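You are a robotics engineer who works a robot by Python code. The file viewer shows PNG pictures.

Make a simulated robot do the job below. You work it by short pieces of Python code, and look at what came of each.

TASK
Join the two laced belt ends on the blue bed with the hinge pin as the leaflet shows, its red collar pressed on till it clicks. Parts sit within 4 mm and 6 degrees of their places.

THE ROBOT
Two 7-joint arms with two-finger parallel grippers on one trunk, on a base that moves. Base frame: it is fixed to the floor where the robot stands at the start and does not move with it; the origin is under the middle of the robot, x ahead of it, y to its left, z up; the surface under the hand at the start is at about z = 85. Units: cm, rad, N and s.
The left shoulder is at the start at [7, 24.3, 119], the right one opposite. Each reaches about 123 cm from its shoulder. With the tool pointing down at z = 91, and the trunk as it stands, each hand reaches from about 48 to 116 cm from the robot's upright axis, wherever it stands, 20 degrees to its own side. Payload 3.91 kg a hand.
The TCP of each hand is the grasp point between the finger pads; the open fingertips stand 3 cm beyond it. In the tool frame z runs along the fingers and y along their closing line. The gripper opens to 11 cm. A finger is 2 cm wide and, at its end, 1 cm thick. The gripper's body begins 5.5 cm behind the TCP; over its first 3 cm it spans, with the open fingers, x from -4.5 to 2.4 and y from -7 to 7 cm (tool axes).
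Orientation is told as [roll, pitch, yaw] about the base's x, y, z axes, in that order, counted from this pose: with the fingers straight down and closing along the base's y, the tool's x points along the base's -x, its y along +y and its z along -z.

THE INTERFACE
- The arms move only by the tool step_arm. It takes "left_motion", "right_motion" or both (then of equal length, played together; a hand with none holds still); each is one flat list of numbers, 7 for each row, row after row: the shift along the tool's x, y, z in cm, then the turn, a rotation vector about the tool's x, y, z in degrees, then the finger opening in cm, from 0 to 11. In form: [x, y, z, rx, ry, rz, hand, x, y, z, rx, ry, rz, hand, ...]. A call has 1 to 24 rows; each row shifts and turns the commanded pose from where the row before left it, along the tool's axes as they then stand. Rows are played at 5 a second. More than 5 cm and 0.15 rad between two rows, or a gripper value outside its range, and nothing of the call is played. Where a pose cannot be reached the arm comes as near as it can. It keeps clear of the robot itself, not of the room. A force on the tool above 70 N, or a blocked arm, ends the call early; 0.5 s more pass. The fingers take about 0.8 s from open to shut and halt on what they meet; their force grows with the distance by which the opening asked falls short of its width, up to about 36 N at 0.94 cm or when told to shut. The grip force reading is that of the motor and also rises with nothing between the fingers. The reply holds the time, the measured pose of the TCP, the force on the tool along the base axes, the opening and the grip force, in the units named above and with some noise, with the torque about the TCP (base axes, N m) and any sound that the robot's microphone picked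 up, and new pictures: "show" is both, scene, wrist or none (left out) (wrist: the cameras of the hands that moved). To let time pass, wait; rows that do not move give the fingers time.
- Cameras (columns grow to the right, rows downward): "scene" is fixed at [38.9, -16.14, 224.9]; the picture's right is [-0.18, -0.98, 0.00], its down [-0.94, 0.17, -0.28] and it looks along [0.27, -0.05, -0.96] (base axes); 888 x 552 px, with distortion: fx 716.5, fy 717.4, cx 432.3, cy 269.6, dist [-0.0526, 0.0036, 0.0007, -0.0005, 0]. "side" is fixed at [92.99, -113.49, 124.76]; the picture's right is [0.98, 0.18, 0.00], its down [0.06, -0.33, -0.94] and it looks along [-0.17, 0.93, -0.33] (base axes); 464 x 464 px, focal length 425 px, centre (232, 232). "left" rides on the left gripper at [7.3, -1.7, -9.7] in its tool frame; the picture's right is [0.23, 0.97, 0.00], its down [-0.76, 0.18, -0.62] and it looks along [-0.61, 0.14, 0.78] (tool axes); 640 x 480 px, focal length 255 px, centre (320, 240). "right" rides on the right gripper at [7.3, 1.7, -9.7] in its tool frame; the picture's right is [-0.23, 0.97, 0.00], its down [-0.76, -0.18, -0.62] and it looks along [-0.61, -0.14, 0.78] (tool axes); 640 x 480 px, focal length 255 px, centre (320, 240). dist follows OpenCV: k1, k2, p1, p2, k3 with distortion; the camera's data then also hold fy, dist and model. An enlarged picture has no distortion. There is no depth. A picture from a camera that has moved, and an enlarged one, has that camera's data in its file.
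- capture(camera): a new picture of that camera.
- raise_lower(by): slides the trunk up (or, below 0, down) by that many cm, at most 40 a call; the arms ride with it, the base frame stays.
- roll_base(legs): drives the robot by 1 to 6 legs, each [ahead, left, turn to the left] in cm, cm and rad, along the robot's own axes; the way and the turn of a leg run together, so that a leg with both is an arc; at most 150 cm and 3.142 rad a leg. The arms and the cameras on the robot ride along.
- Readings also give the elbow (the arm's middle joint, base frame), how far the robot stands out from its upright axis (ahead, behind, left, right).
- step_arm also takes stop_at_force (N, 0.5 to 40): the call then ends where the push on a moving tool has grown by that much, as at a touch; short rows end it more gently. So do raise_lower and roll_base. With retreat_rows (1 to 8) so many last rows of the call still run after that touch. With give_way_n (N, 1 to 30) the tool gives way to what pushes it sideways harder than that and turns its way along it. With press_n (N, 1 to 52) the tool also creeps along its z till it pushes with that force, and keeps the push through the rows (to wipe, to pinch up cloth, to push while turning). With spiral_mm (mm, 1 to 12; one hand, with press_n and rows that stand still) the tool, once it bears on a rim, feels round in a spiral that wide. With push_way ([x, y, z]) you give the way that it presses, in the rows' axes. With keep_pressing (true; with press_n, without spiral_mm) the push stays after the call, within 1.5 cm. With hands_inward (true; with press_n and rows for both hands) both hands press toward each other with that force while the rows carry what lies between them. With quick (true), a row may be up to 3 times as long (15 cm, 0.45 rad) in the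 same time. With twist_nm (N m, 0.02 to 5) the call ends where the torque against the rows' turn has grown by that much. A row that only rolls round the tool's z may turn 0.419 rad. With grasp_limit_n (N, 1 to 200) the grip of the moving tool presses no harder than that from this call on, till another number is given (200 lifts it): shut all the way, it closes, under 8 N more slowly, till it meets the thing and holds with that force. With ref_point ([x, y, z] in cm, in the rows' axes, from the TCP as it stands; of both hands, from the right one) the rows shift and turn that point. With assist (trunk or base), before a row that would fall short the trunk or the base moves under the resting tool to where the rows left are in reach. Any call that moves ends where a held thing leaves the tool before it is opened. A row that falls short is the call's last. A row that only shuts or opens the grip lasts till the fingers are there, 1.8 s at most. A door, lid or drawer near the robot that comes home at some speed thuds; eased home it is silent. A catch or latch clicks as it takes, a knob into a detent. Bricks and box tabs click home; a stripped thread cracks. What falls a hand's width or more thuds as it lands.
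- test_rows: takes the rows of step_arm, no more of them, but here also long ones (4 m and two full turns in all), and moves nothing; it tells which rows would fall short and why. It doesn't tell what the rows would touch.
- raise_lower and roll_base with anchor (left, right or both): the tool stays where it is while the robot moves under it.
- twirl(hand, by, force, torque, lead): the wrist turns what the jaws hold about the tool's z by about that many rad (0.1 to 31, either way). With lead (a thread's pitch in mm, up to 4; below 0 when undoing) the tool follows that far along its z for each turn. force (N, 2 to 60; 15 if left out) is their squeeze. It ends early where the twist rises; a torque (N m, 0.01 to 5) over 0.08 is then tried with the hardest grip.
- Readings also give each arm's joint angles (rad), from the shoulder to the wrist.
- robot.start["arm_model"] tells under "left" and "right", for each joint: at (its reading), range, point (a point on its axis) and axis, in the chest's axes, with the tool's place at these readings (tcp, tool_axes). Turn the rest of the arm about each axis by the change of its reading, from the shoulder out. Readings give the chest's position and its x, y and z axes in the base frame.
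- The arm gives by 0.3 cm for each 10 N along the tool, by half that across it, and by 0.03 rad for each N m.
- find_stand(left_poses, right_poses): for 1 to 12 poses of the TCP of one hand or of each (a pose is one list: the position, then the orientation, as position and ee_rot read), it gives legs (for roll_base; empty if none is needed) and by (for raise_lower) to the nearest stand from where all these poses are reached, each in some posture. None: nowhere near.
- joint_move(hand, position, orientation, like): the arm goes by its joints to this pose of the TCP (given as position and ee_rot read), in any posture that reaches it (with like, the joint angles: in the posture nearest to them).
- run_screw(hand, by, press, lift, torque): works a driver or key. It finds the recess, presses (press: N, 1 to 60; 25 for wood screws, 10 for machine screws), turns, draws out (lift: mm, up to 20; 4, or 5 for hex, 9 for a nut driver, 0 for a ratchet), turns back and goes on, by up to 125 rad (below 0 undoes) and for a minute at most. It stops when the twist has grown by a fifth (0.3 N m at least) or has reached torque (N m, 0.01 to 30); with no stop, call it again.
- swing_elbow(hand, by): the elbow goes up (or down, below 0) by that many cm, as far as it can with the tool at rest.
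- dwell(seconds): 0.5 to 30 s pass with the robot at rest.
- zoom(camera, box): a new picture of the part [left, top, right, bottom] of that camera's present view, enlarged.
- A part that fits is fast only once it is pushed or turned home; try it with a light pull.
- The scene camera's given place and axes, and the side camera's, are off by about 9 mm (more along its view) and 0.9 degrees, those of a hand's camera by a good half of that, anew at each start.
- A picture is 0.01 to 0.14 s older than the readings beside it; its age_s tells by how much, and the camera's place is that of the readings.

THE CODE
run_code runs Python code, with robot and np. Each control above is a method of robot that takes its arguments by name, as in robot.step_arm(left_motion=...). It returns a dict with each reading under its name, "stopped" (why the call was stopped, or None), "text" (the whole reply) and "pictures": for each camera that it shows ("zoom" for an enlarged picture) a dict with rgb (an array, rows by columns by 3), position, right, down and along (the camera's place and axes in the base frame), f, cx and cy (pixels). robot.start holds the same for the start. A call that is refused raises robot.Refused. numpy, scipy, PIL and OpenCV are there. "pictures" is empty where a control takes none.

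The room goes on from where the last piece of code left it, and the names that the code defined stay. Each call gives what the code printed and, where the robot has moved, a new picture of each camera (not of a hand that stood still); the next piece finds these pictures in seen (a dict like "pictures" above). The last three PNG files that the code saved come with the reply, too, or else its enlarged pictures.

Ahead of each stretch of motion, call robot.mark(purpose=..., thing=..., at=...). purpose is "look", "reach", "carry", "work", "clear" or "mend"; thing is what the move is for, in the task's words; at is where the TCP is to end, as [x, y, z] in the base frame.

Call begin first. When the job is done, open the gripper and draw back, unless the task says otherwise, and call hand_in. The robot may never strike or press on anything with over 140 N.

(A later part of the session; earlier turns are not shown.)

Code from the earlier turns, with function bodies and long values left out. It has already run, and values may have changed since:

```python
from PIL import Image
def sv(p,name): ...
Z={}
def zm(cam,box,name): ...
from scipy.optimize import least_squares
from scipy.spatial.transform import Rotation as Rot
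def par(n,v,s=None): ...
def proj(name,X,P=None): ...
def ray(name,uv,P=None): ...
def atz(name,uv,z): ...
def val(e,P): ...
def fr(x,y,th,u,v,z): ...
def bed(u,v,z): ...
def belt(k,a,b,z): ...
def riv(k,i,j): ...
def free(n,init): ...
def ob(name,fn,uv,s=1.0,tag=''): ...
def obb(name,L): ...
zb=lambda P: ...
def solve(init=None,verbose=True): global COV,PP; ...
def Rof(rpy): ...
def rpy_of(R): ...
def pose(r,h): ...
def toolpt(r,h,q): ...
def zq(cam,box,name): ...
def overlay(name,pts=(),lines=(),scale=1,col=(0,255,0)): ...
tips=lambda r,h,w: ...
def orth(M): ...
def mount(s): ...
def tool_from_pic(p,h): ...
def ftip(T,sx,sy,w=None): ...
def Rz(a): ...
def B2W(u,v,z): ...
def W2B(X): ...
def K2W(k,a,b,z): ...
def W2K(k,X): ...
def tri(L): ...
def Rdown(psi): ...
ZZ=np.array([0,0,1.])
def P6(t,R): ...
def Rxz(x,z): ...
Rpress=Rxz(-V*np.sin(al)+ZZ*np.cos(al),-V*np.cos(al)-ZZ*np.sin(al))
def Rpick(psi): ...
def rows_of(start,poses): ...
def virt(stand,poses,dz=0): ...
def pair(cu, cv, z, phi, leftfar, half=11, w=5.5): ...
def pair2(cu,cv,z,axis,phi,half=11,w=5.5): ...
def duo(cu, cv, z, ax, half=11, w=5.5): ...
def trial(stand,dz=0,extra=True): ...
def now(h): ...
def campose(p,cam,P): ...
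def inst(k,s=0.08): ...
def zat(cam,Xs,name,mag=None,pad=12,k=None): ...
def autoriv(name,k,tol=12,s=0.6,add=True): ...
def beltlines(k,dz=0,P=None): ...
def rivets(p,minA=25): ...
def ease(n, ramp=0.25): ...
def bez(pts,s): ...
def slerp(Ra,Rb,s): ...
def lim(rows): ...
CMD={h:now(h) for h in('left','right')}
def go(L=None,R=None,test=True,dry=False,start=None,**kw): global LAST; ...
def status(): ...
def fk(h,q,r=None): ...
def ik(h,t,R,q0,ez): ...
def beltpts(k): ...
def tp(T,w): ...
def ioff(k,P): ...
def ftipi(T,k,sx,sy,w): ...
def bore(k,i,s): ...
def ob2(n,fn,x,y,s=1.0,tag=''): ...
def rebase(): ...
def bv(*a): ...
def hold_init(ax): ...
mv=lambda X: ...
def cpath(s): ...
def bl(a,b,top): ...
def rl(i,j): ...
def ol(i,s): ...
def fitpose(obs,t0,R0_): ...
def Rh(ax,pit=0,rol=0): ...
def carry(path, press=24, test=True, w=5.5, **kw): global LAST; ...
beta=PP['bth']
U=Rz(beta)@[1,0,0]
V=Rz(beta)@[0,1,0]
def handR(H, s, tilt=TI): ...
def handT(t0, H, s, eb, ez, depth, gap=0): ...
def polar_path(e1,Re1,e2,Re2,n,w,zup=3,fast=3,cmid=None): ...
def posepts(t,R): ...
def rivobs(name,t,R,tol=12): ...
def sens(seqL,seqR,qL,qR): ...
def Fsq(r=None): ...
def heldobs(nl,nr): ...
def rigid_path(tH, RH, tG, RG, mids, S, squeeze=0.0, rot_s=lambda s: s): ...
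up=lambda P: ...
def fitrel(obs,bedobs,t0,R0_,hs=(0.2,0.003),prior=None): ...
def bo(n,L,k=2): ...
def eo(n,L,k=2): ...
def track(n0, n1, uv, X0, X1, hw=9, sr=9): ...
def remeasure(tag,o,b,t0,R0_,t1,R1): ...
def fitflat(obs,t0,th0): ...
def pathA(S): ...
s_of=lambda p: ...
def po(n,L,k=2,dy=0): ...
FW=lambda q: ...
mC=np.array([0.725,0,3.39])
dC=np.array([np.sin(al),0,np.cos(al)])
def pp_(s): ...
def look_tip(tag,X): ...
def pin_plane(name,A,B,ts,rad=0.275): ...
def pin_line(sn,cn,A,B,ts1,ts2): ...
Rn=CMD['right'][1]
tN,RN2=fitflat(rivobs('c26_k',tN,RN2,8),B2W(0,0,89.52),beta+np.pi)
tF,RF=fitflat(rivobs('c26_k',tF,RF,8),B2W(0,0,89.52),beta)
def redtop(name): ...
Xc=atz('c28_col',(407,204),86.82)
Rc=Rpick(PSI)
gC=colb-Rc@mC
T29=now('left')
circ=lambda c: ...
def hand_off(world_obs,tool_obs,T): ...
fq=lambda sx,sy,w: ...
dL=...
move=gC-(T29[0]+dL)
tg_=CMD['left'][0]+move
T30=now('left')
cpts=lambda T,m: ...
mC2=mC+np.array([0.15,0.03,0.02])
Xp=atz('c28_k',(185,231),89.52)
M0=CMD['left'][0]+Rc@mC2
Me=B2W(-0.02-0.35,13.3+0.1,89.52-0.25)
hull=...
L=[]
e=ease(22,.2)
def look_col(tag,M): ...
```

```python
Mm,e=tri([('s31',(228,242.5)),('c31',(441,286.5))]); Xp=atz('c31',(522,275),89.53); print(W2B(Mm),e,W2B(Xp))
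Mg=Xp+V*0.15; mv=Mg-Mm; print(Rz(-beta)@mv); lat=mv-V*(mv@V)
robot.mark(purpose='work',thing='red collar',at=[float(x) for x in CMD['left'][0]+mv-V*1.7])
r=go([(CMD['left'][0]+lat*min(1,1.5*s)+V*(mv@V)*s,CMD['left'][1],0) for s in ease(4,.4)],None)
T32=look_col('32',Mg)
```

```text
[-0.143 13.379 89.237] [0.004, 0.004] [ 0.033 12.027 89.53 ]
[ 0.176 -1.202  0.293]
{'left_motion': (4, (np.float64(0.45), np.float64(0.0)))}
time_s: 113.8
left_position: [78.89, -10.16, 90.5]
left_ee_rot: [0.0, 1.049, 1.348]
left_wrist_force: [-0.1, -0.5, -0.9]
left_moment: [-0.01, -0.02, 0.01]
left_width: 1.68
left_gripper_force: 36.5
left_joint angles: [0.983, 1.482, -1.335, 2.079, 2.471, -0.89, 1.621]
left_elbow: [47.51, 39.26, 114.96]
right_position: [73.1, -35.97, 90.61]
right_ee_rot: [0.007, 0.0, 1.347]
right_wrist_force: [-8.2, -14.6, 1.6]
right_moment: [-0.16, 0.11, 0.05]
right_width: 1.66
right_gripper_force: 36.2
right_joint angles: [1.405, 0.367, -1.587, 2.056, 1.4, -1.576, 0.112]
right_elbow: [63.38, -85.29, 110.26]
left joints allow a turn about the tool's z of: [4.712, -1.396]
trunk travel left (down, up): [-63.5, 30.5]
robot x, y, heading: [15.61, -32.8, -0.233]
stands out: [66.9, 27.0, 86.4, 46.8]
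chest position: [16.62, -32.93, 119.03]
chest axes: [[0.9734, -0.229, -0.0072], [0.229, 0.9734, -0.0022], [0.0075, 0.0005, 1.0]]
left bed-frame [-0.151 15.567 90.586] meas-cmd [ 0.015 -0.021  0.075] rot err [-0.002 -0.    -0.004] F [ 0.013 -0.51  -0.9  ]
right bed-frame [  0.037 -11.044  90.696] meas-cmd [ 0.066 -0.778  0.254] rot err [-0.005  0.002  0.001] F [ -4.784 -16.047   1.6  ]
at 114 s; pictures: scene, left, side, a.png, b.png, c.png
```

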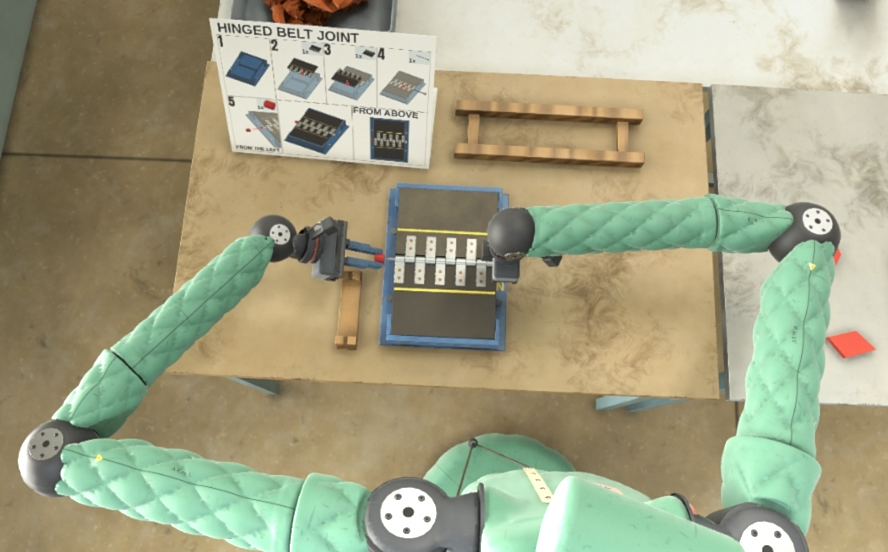

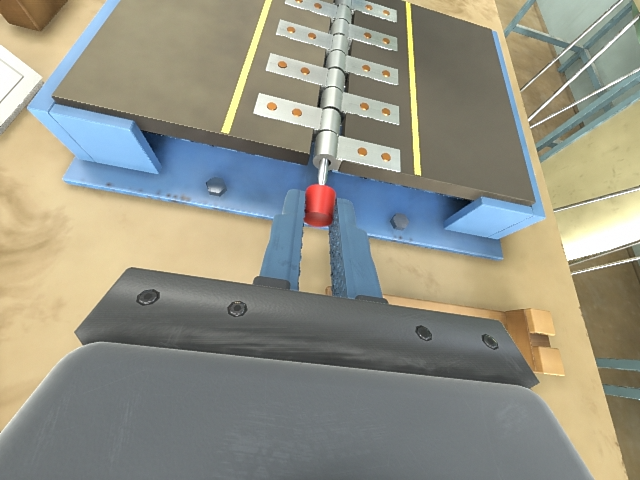

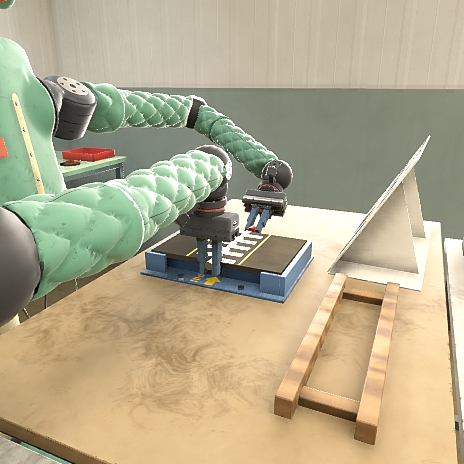

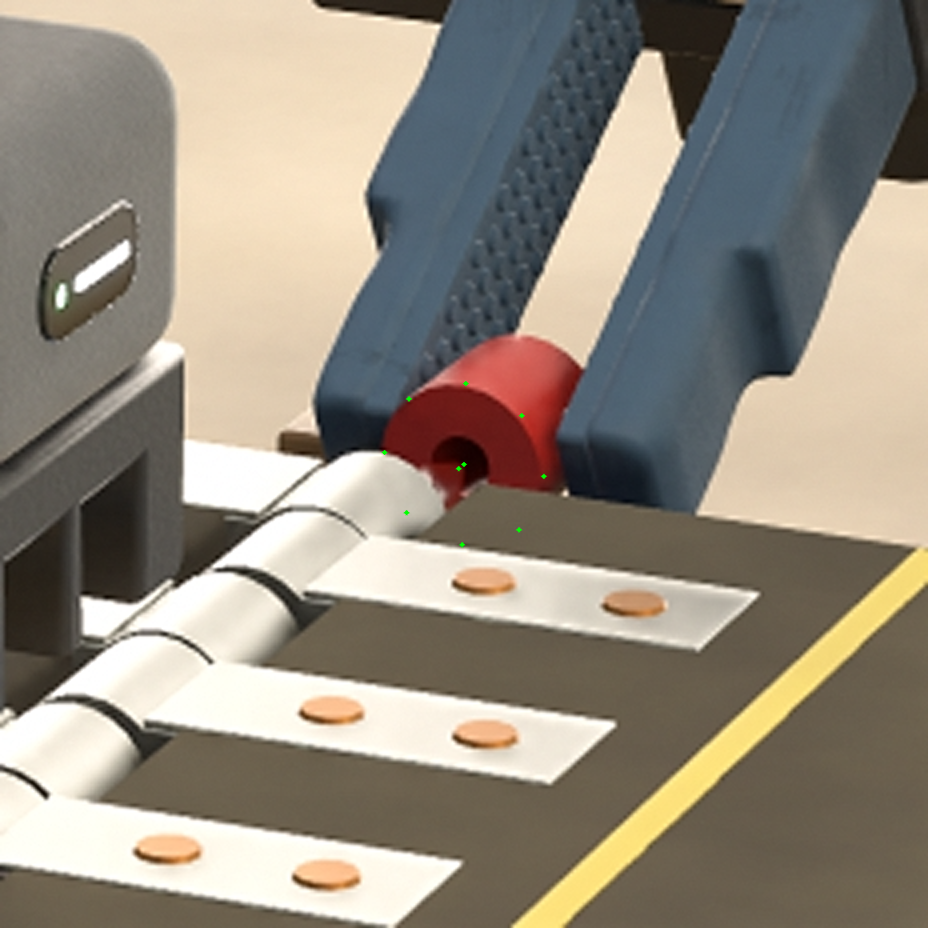

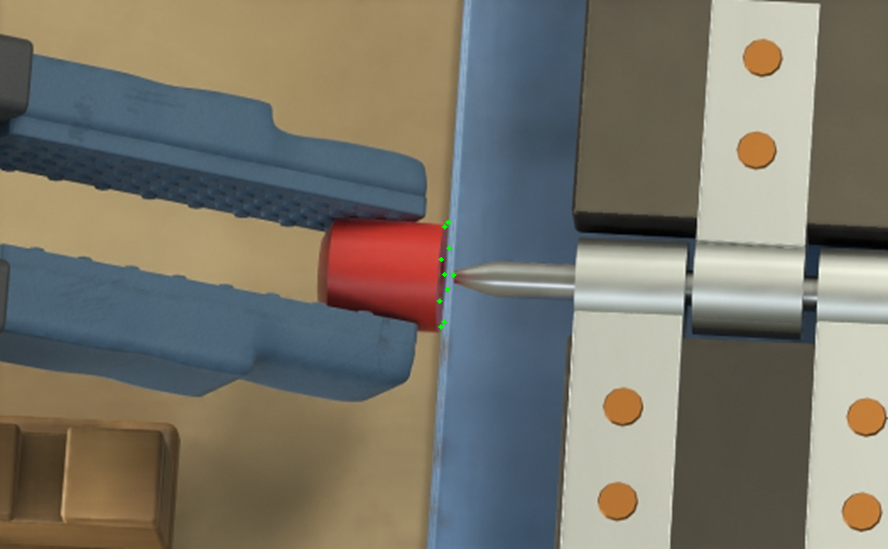

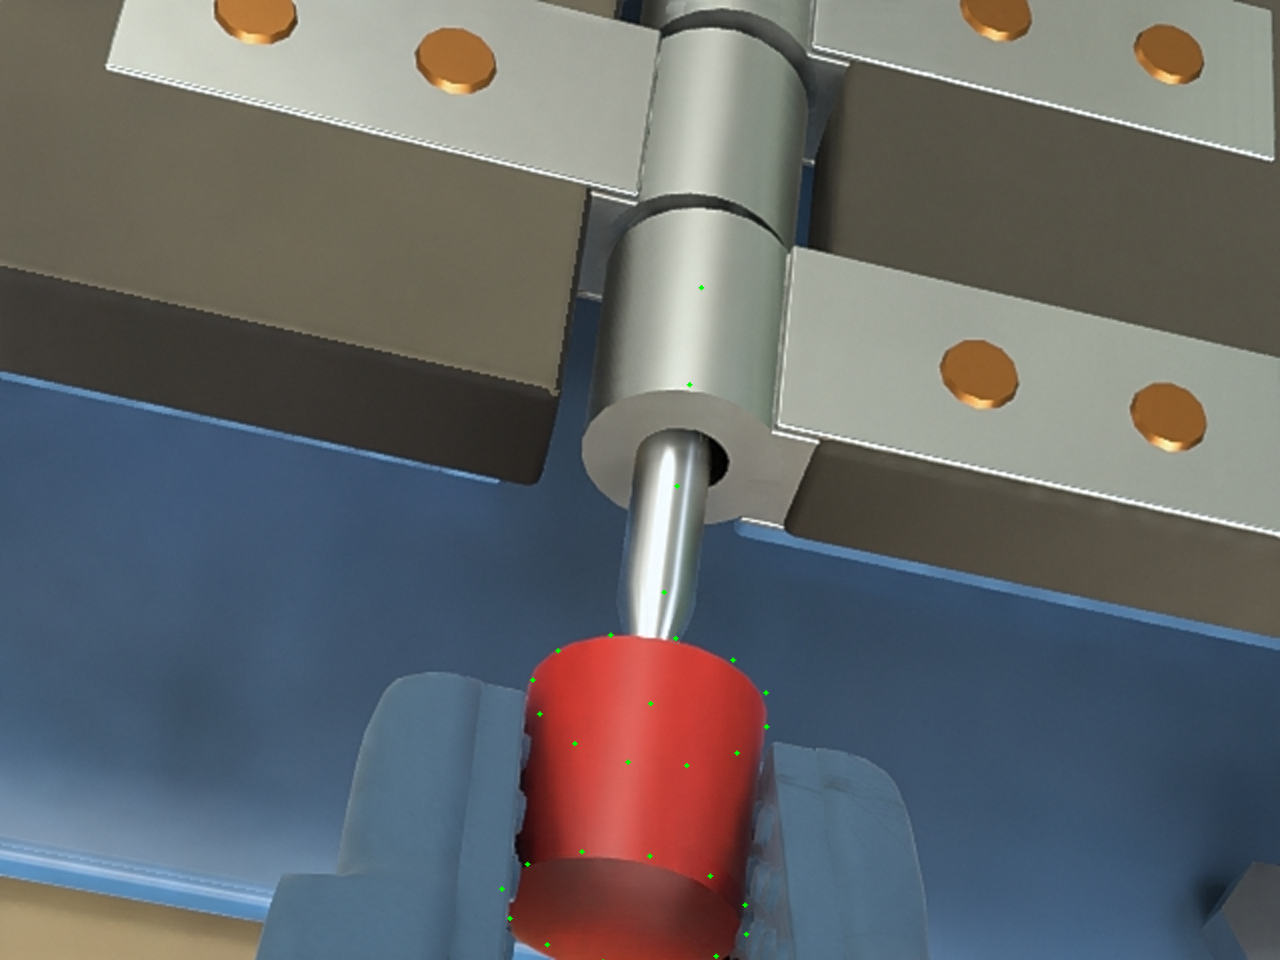

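```python
tc0=CMD['left'][0]+U*0.04; Rl=CMD['left'][1]
r=go([(tc0-V*d,Rl,0) for d in np.linspace(0.15,2.25,15)],None,stop_at_force=25)
T33=look_col('33',B2W(0,10.4,89.53))
```

```text
{'left_motion': (15, (np.float64(0.16), np.float64(0.0)))}
time_s: 117.1
left_position: [78.53, -11.94, 90.65]
left_ee_rot: [0.005, 1.047, 1.349]
left_wrist_force: [0.5, 9.6, 0.3]
left_moment: [0.06, 0.02, 0.0]
left_width: 1.68
left_gripper_force: 35.7
left_joint angles: [0.984, 1.461, -1.33, 2.1, 2.438, -0.864, 1.665]
left_elbow: [48.4, 38.91, 114.33]
right_position: [73.09, -35.97, 90.61]
right_ee_rot: [0.008, -0.002, 1.345]
right_wrist_force: [-8.3, -16.2, 1.3]
right_moment: [-0.16, 0.1, -0.04]
right_width: 1.66
right_gripper_force: 35.6
right_joint angles: [1.405, 0.368, -1.585, 2.056, 1.398, -1.574, 0.112]
right_elbow: [63.01, -85.5, 110.35]
left joints allow a turn about the tool's z of: [4.712, -1.396]
trunk travel left (down, up): [-63.5, 30.5]
robot x, y, heading: [15.61, -32.8, -0.233]
stands out: [66.8, 27.0, 86.4, 46.9]
chest position: [16.71, -32.78, 118.81]
chest axes: [[0.9734, -0.2288, -0.007], [0.2288, 0.9735, -0.0029], [0.0075, 0.0012, 1.0]]
heard: snap
left bed-frame [-0.101 13.817 90.527] meas-cmd [0.025 0.479 0.016] rot err [ 0.     0.    -0.002] F [-1.626  9.474  0.3  ]
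right bed-frame [  0.034 -11.038  90.693] meas-cmd [ 0.064 -0.772  0.252] rot err [-0.004  0.002  0.001] F [ -4.529 -17.63    1.3  ]
at 117 s; pictures: scene, left, side, a.png, b.png, c.png
```

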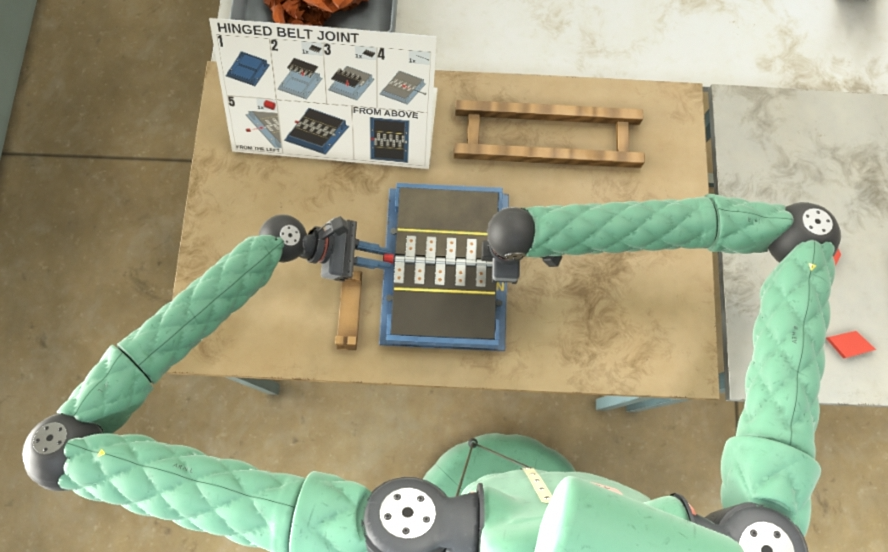

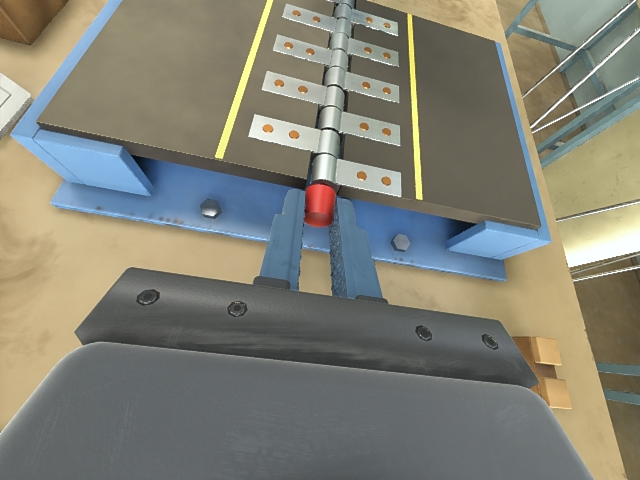

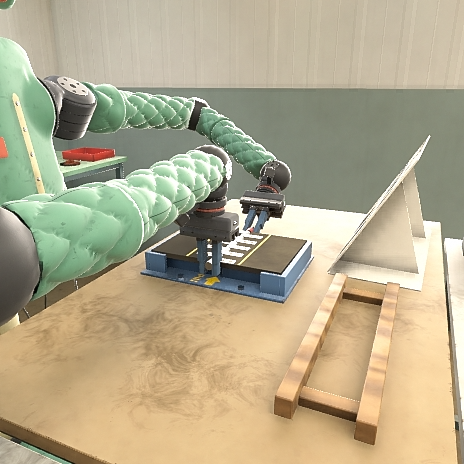

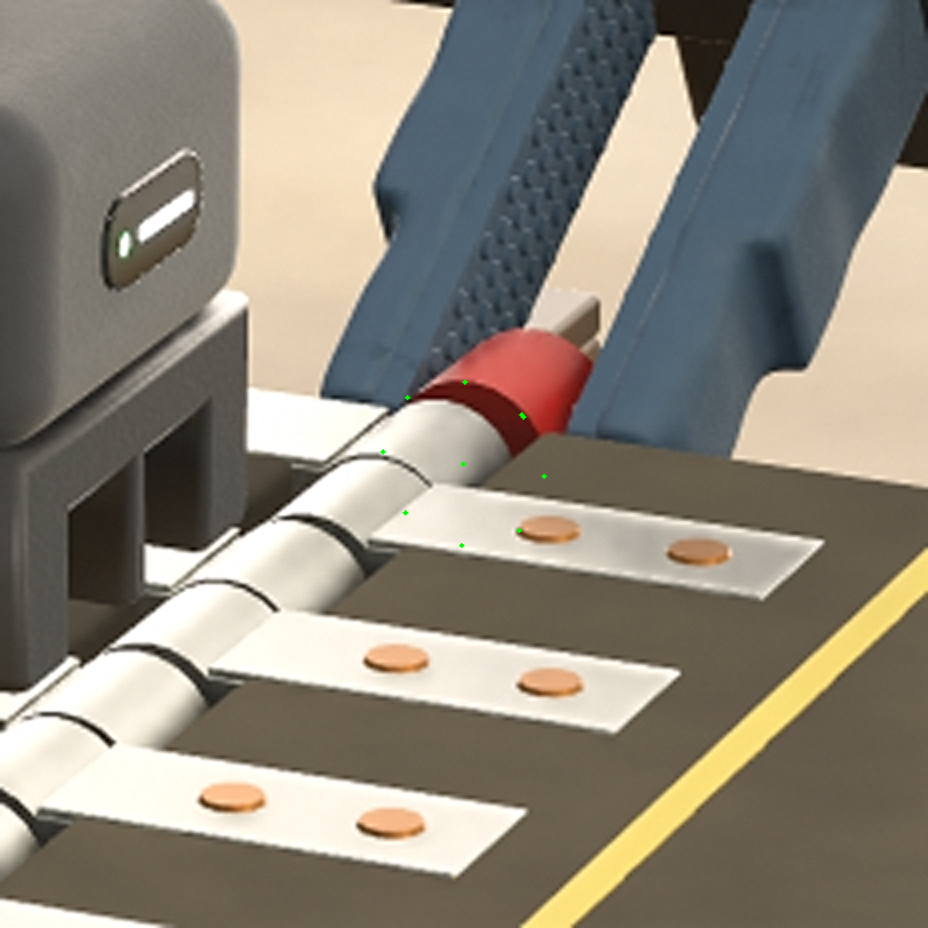

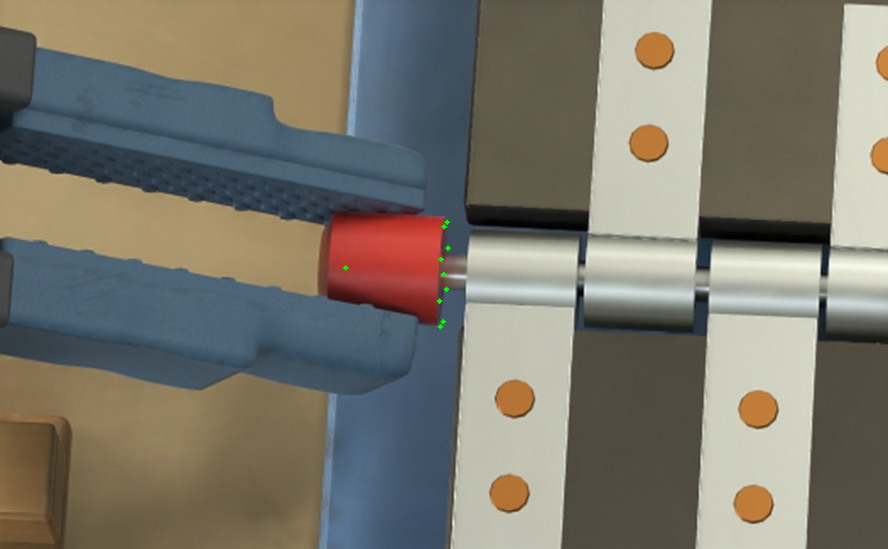

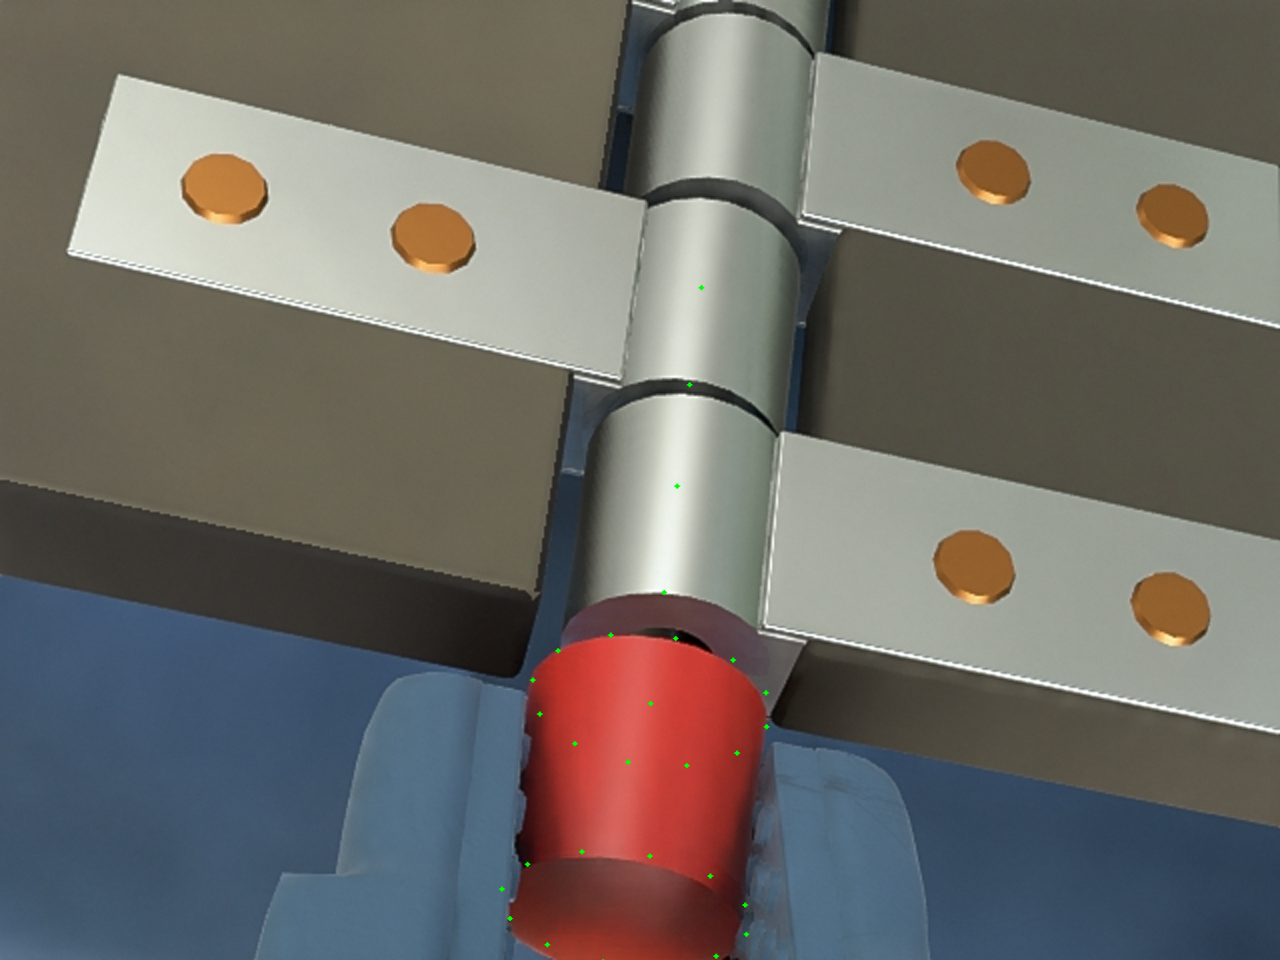

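```python
t2_=CMD['left'][0]
r=go([(t2_+V*d,Rl,0) for d in(0.2,0.4,0.6,0.75,0.75,0.75)],None,test=False)
Z['c34']=zat('scene',[B2W(0,10.4,89.53)],'c34',mag=12); Image.fromarray(np.vstack([Z['c33']['rgb'][150:400],Z['c34']['rgb'][150:400]])).save('a.png')
```

```text
{'left_motion': (6, (np.float64(0.2), np.float64(0.0)))}
time_s: 118.3
left_position: [78.58, -11.94, 90.63]
left_ee_rot: [0.003, 1.053, 1.349]
left_wrist_force: [-3.0, -6.9, 1.7]
left_mean force: [-4.18, -5.61, 1.69]
left_moment: [-0.06, 0.06, 0.01]
left_width: 1.68
left_gripper_force: 36.0
left_joint angles: [0.979, 1.461, -1.328, 2.094, 2.45, -0.866, 1.653]
left_elbow: [48.23, 39.27, 114.5]
right_position: [73.09, -35.97, 90.61]
right_ee_rot: [0.008, 0.0, 1.345]
right_wrist_force: [-8.8, -13.6, 2.5]
right_mean force: [-7.55, -12.15, 2.46]
right_moment: [-0.2, 0.12, -0.02]
right_width: 1.66
right_gripper_force: 35.7
right_joint angles: [1.405, 0.365, -1.587, 2.054, 1.398, -1.576, 0.113]
right_elbow: [63.12, -85.39, 110.47]
left joints allow a turn about the tool's z of: [4.712, -1.396]
trunk travel left (down, up): [-63.5, 30.5]
robot x, y, heading: [15.61, -32.81, -0.234]
stands out: [66.9, 27.0, 86.3, 46.8]
chest position: [16.56, -32.79, 118.87]
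chest axes: [[0.9733, -0.2293, -0.0069], [0.2293, 0.9734, -0.0016], [0.0071, 0.0, 1.0]]
left bed-frame [-0.087 13.865 90.595] meas-cmd [ 0.038 -0.223  0.084] rot err [-0.005  0.001 -0.003] F [-1.407 -7.391  1.7  ]
right bed-frame [  0.027 -11.028  90.689] meas-cmd [ 0.057 -0.762  0.248] rot err [-0.005  0.002 -0.   ] F [ -5.589 -15.204   2.5  ]
at 118 s; pictures: scene, side, a.png
```

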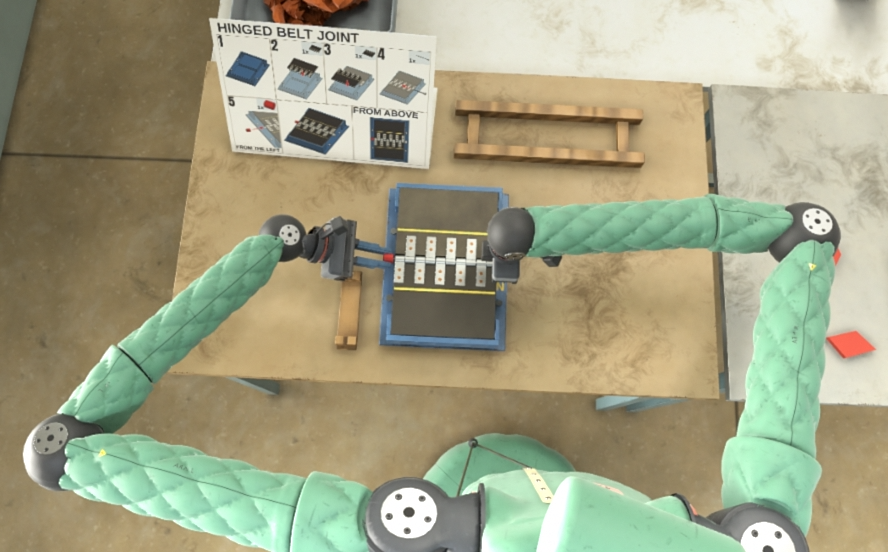

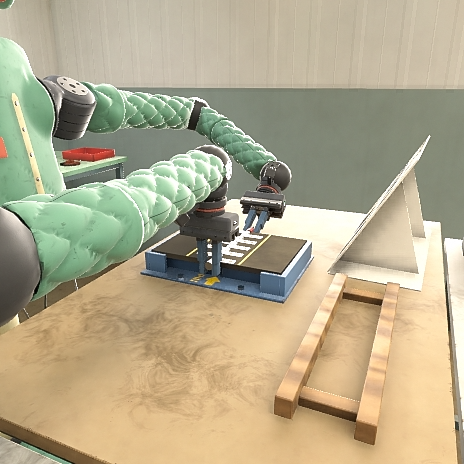

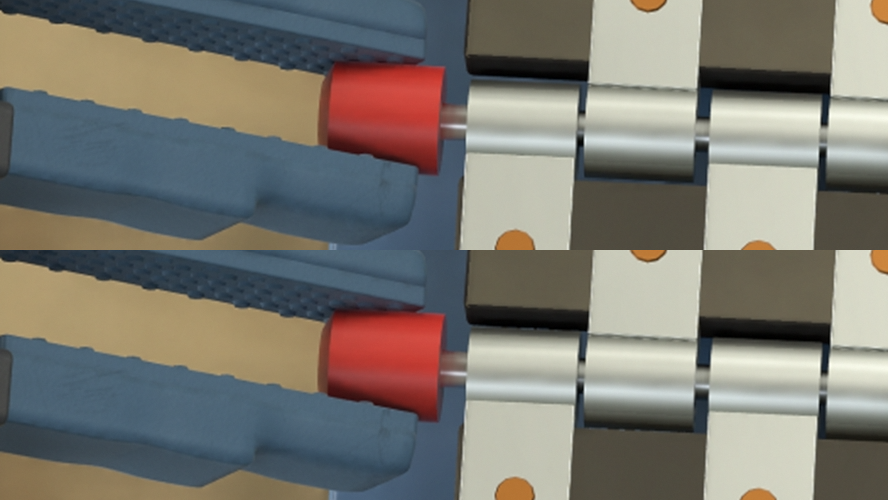

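```python
sv(zq('scene',[364,127,414,155],'c35_leaf'),'a.png')
Image.fromarray(Z['l1_bed']['rgb'][395:470,335:465]).resize((1300,750),Image.LANCZOS).save('b.png')
```

```text
at 118 s; pictures: a.png, b.png
```

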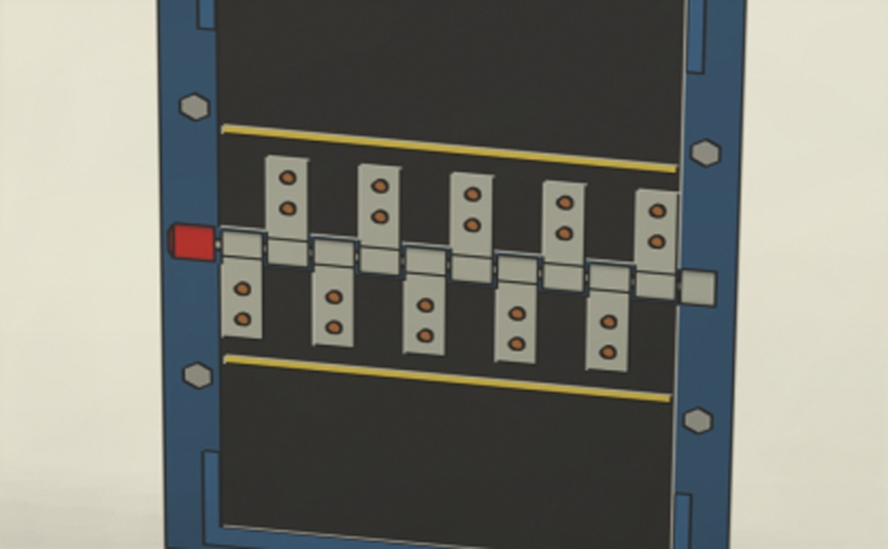

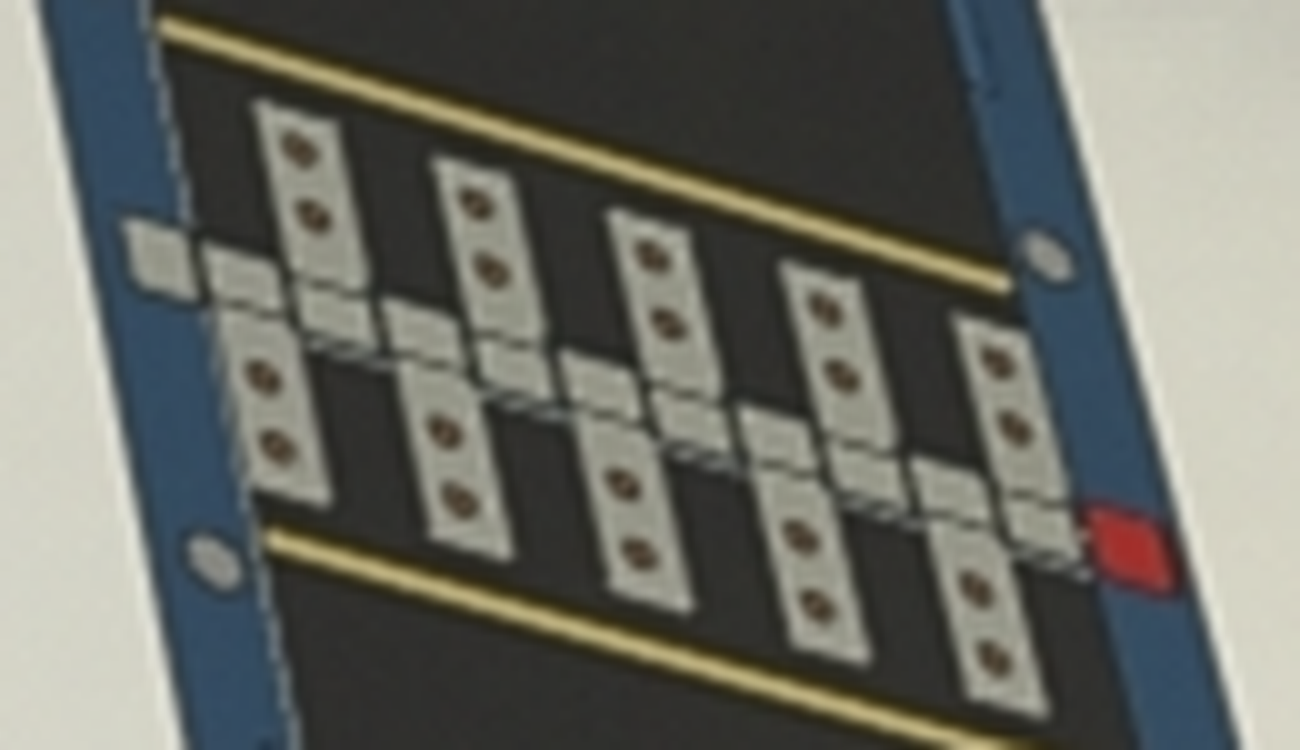

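```python
tl_,tr_=CMD['left'][0],CMD['right'][0]
S_=(0.3,0.65,0.9,1)
r=go([(tl_+bv(-0.06,-0.55,0.02)*s,Rl,0) for s in S_],[(tr_+bv(-0.1,-0.7,0.04)*s,Rn,0) for s in S_],test=False)
zat('scene',[B2W(0,10.4,89.53)],'c36',mag=12); Image.fromarray(np.vstack([Z['c34']['rgb'][150:400],Z['c36']['rgb'][150:400]])).save('a.png')
sv(zq('right',[240,160,427,300],'r36'),'b.png')
```

```text
{'left_motion': (4, (np.float64(0.19), np.float64(0.0))), 'right_motion': (4, (np.float64(0.25), np.float64(0.0)))}
time_s: 119.6
left_position: [78.43, -11.95, 90.69]
left_ee_rot: [-0.001, 1.053, 1.349]
left_wrist_force: [-0.9, -2.8, 0.0]
left_moment: [-0.03, -0.04, 0.06]
left_width: 1.68
left_gripper_force: 36.0
left_joint angles: [0.981, 1.459, -1.326, 2.103, 2.438, -0.857, 1.669]
left_elbow: [48.58, 39.26, 114.29]
right_position: [72.83, -36.22, 90.61]
right_ee_rot: [0.006, -0.007, 1.345]
right_wrist_force: [-0.5, 2.2, -1.0]
right_moment: [0.01, -0.01, 0.06]
right_width: 1.66
right_gripper_force: 35.9
right_joint angles: [1.405, 0.377, -1.583, 2.065, 1.396, -1.569, 0.112]
right_elbow: [62.91, -86.11, 110.12]
left joints allow a turn about the tool's z of: [4.712, -1.396]
right joints allow a turn about the tool's z of: [2.967, -2.967]
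trunk travel left (down, up): [-63.5, 30.5]
robot x, y, heading: [15.61, -32.79, -0.233]
stands out: [66.8, 27.0, 86.5, 47.2]
chest position: [16.74, -32.6, 119.0]
chest axes: [[0.9734, -0.229, -0.0078], [0.229, 0.9734, -0.0039], [0.0084, 0.002, 1.0]]
left bed-frame [-0.119 13.589 90.576] meas-cmd [0.067 0.051 0.045] rot err [-0.005  0.002 -0.002] F [-0.261 -2.929  0.   ]
right bed-frame [ -0.014 -11.129  90.743] meas-cmd [ 0.116 -0.163  0.262] rot err [0.    0.003 0.   ] F [-0.972  2.036 -1.   ]
at 120 s; pictures: scene, side, a.png, b.png
```

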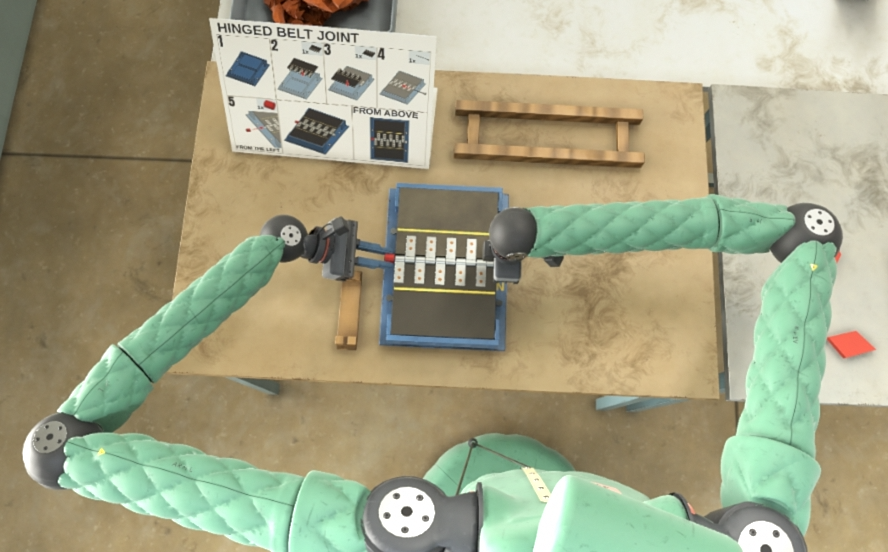

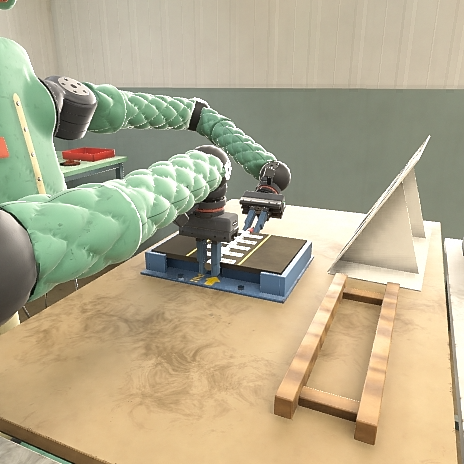

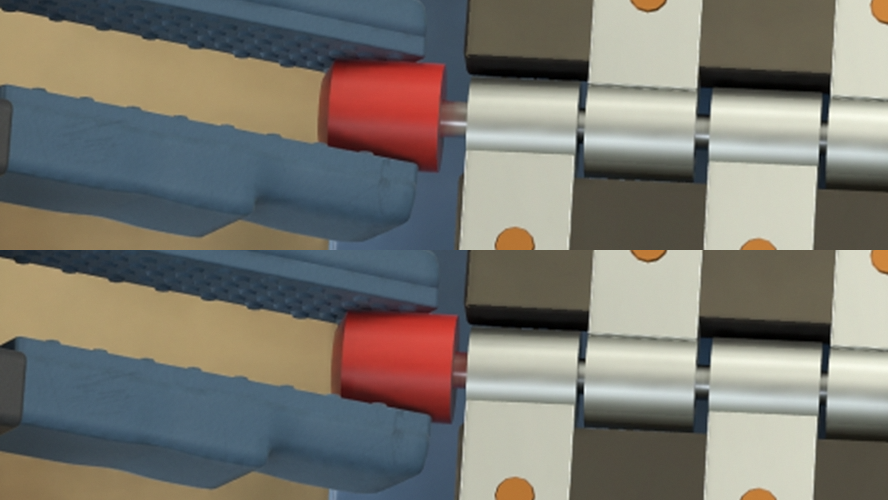

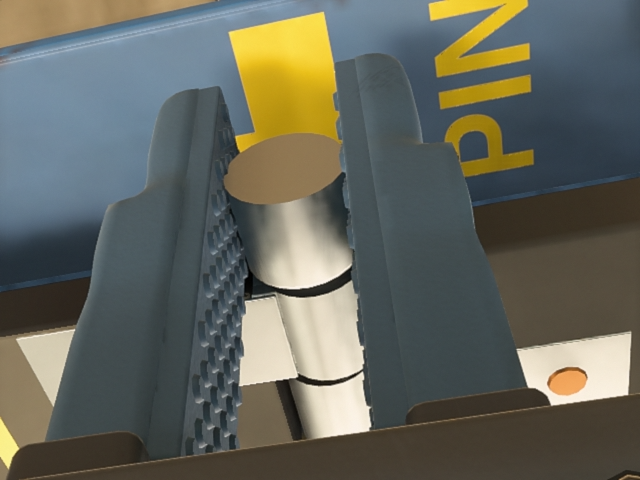

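```python
tl_,tr_=CMD['left'][0],CMD['right'][0]
el=tl_+bv(0,7,11); er=tr_+bv(0,-11,13)
robot.mark(purpose='clear',thing='hinge pin and red collar',at=[float(x) for x in er])
L=[(tl_,Rl,5.0)]*2+[(bez([tl_,tl_+bv(0,4,2.5),el],s),Rl,5.0) for s in ease(9,.35)]
Rr_=[(tr_,Rn,5.0)]*2+[(bez([tr_,tr_+bv(0,-4,2),er],s),Rn,5.0) for s in ease(9,.35)]
r=go(L,Rr_)
zq('scene',[370,215,520,308],'c37'); zq('side',[135,190,325,330],'s37'); zq('scene',[300,60,660,370],'c37w')
for nm,t_,R_,th_ in(('near',tN,RN2,beta+np.pi),('far',tF,RF,beta)):
    t,R=fitflat(rivobs('c37',t_,R_,8),B2W(0,0,89.52),th_); print(nm,W2B(t),np.degrees(Rot.from_matrix(Rz(-th_)@R).as_rotvec()))
sv(Z['c37'],'a.png'); Image.fromarray(overlay('s37',scale=2)).save('b.png'); sv(Z['c37w'],'c.png')
```

```text
{'left_motion': (11, (np.float64(2.21), np.float64(0.0))), 'right_motion': (11, (np.float64(3.11), np.float64(0.0)))}
time_s: 123.0
left_position: [80.05, -5.18, 101.7]
left_ee_rot: [0.005, 1.043, 1.35]
left_wrist_force: [1.2, 1.1, 0.7]
left_moment: [-0.03, 0.0, 0.02]
left_width: 4.99
left_gripper_force: 0.0
left_joint angles: [1.054, 1.581, -1.204, 2.079, 2.538, -1.061, 1.716]
left_elbow: [43.64, 41.08, 118.77]
right_position: [70.55, -47.06, 103.66]
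right_ee_rot: [0.005, -0.008, 1.346]
right_wrist_force: [-0.1, 0.0, 0.2]
right_moment: [0.0, -0.04, 0.01]
right_width: 4.97
right_gripper_force: 0.0
right_joint angles: [1.534, 0.592, -1.442, 2.201, 1.609, -1.667, 0.033]
right_elbow: [56.25, -95.2, 117.67]
left joints allow a turn about the tool's z of: [4.712, -1.222]
right joints allow a turn about the tool's z of: [2.967, -2.967]
trunk travel left (down, up): [-63.5, 30.5]
robot x, y, heading: [15.61, -32.8, -0.233]
stands out: [63.8, 27.0, 86.8, 59.1]
chest position: [16.63, -32.77, 118.94]
chest axes: [[0.9734, -0.2291, -0.0073], [0.229, 0.9734, -0.0031], [0.0079, 0.0013, 1.0]]
left bed-frame [ -0.096  20.615 101.636] meas-cmd [0.09  0.077 0.105] rot err [ 0.003  0.002 -0.003] F [0.928 1.337 0.7  ]
right bed-frame [ -0.115 -22.095 103.643] meas-cmd [ 0.015 -0.129  0.162] rot err [ 0.002  0.004 -0.001] F [-0.098 -0.022  0.2  ]
rms 0.3414300270929615
near [ 0.019  0.055 89.52 ] [0.    0.    0.026]
rms 0.38554637656365254
far [-0.041  0.132 89.52 ] [ 0.    0.   -0.34]
at 123 s; pictures: scene, right, left, side, a.png, b.png, c.png
```

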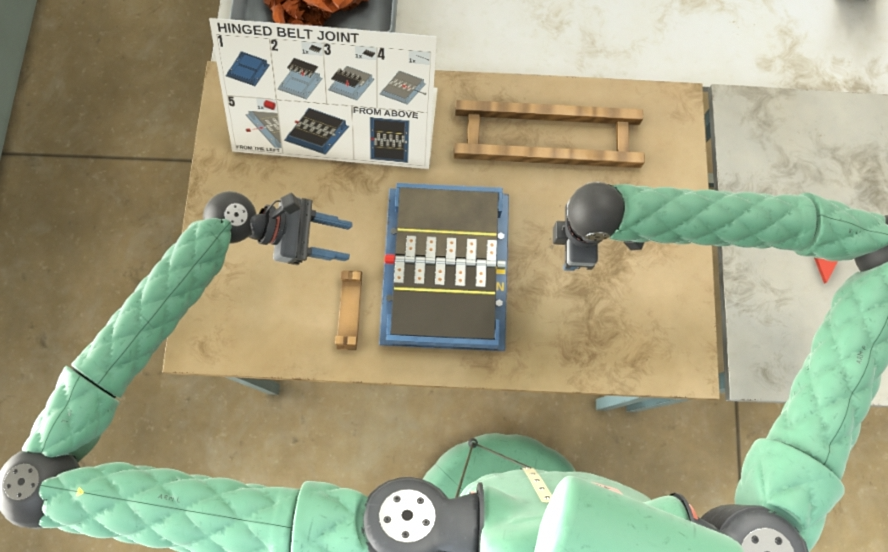

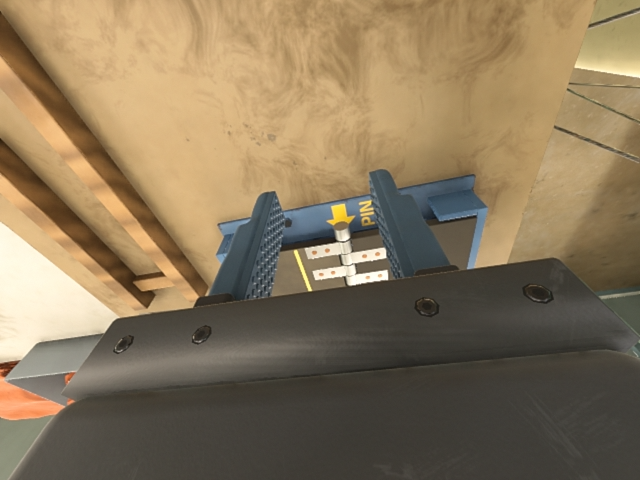

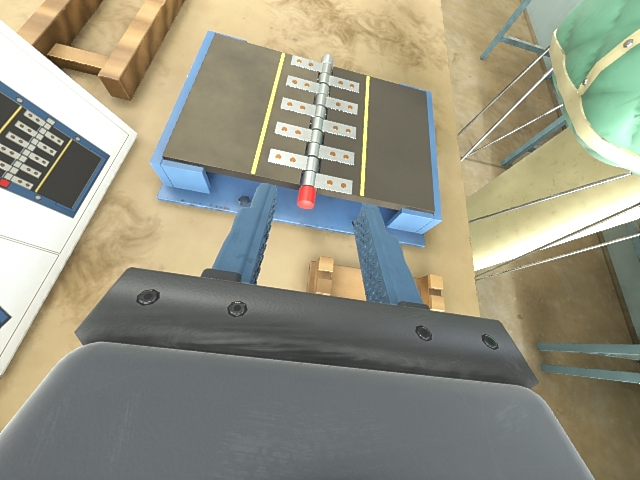

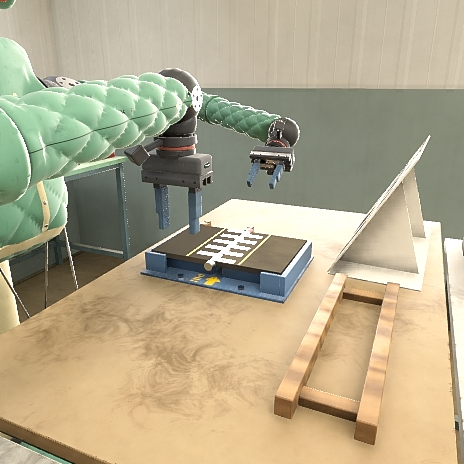

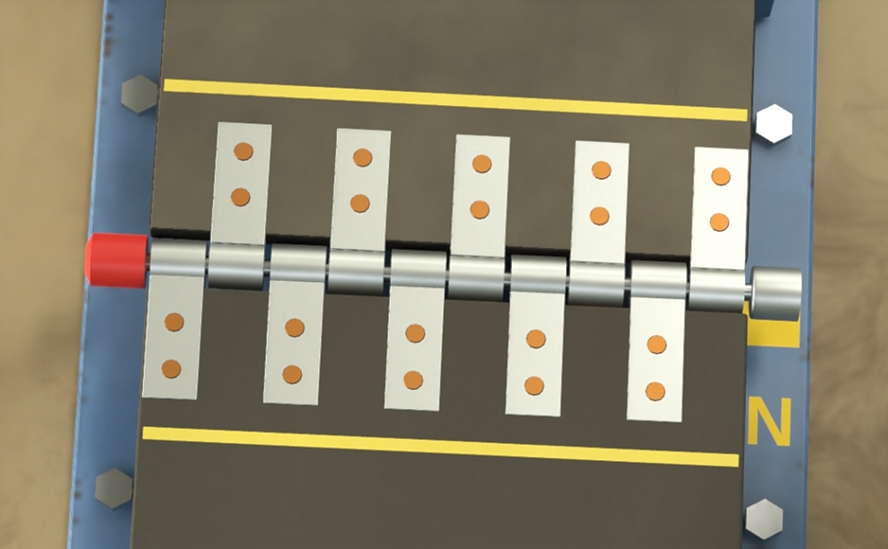

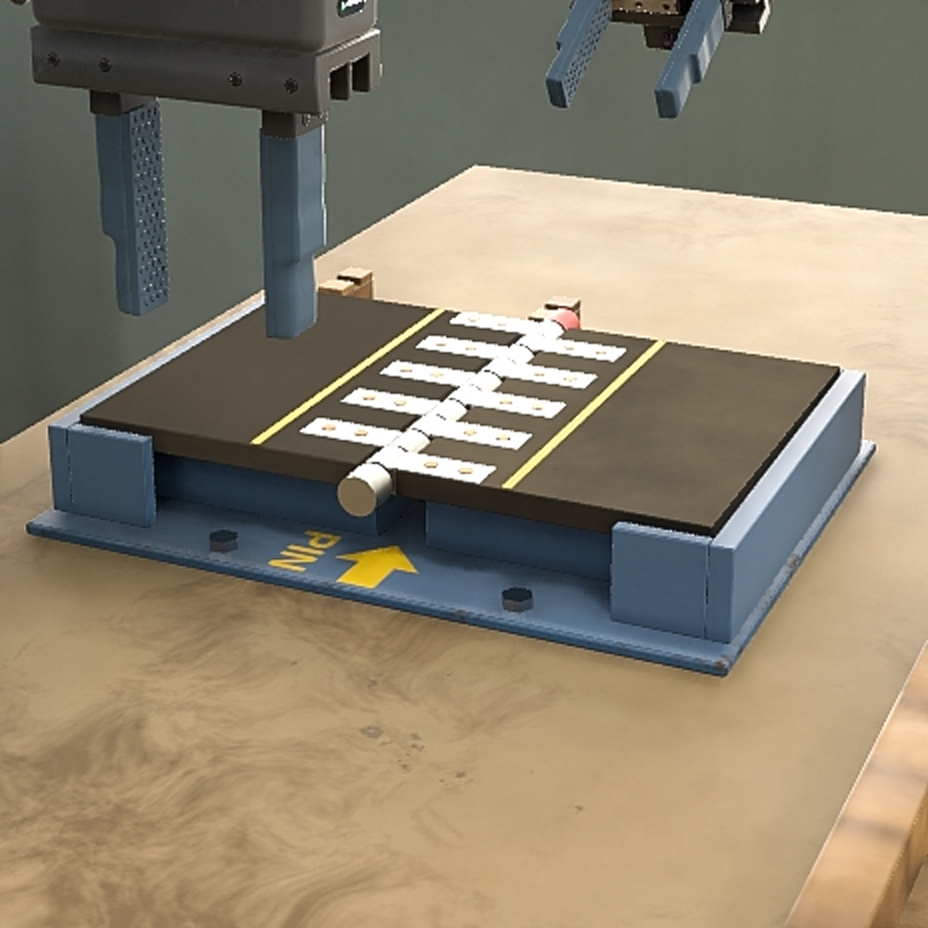

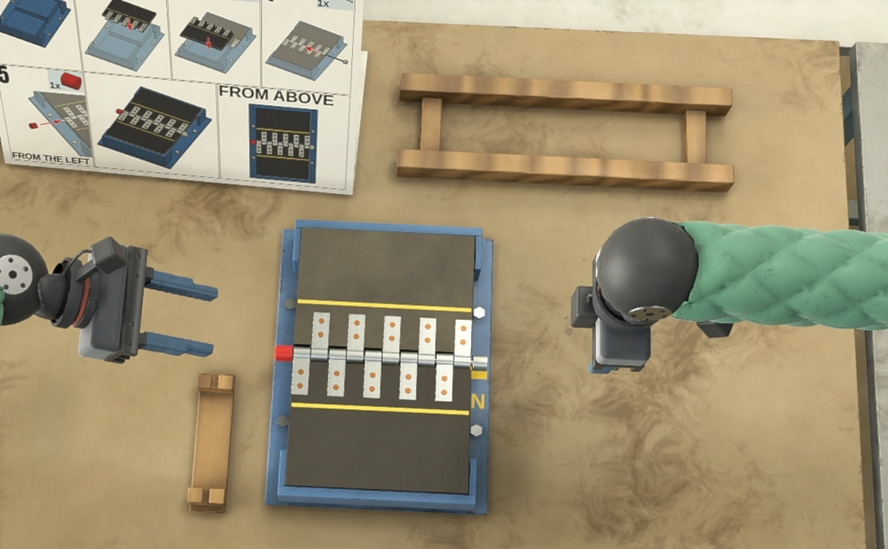

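Request:
hand_in()

```text
Handed in.
```

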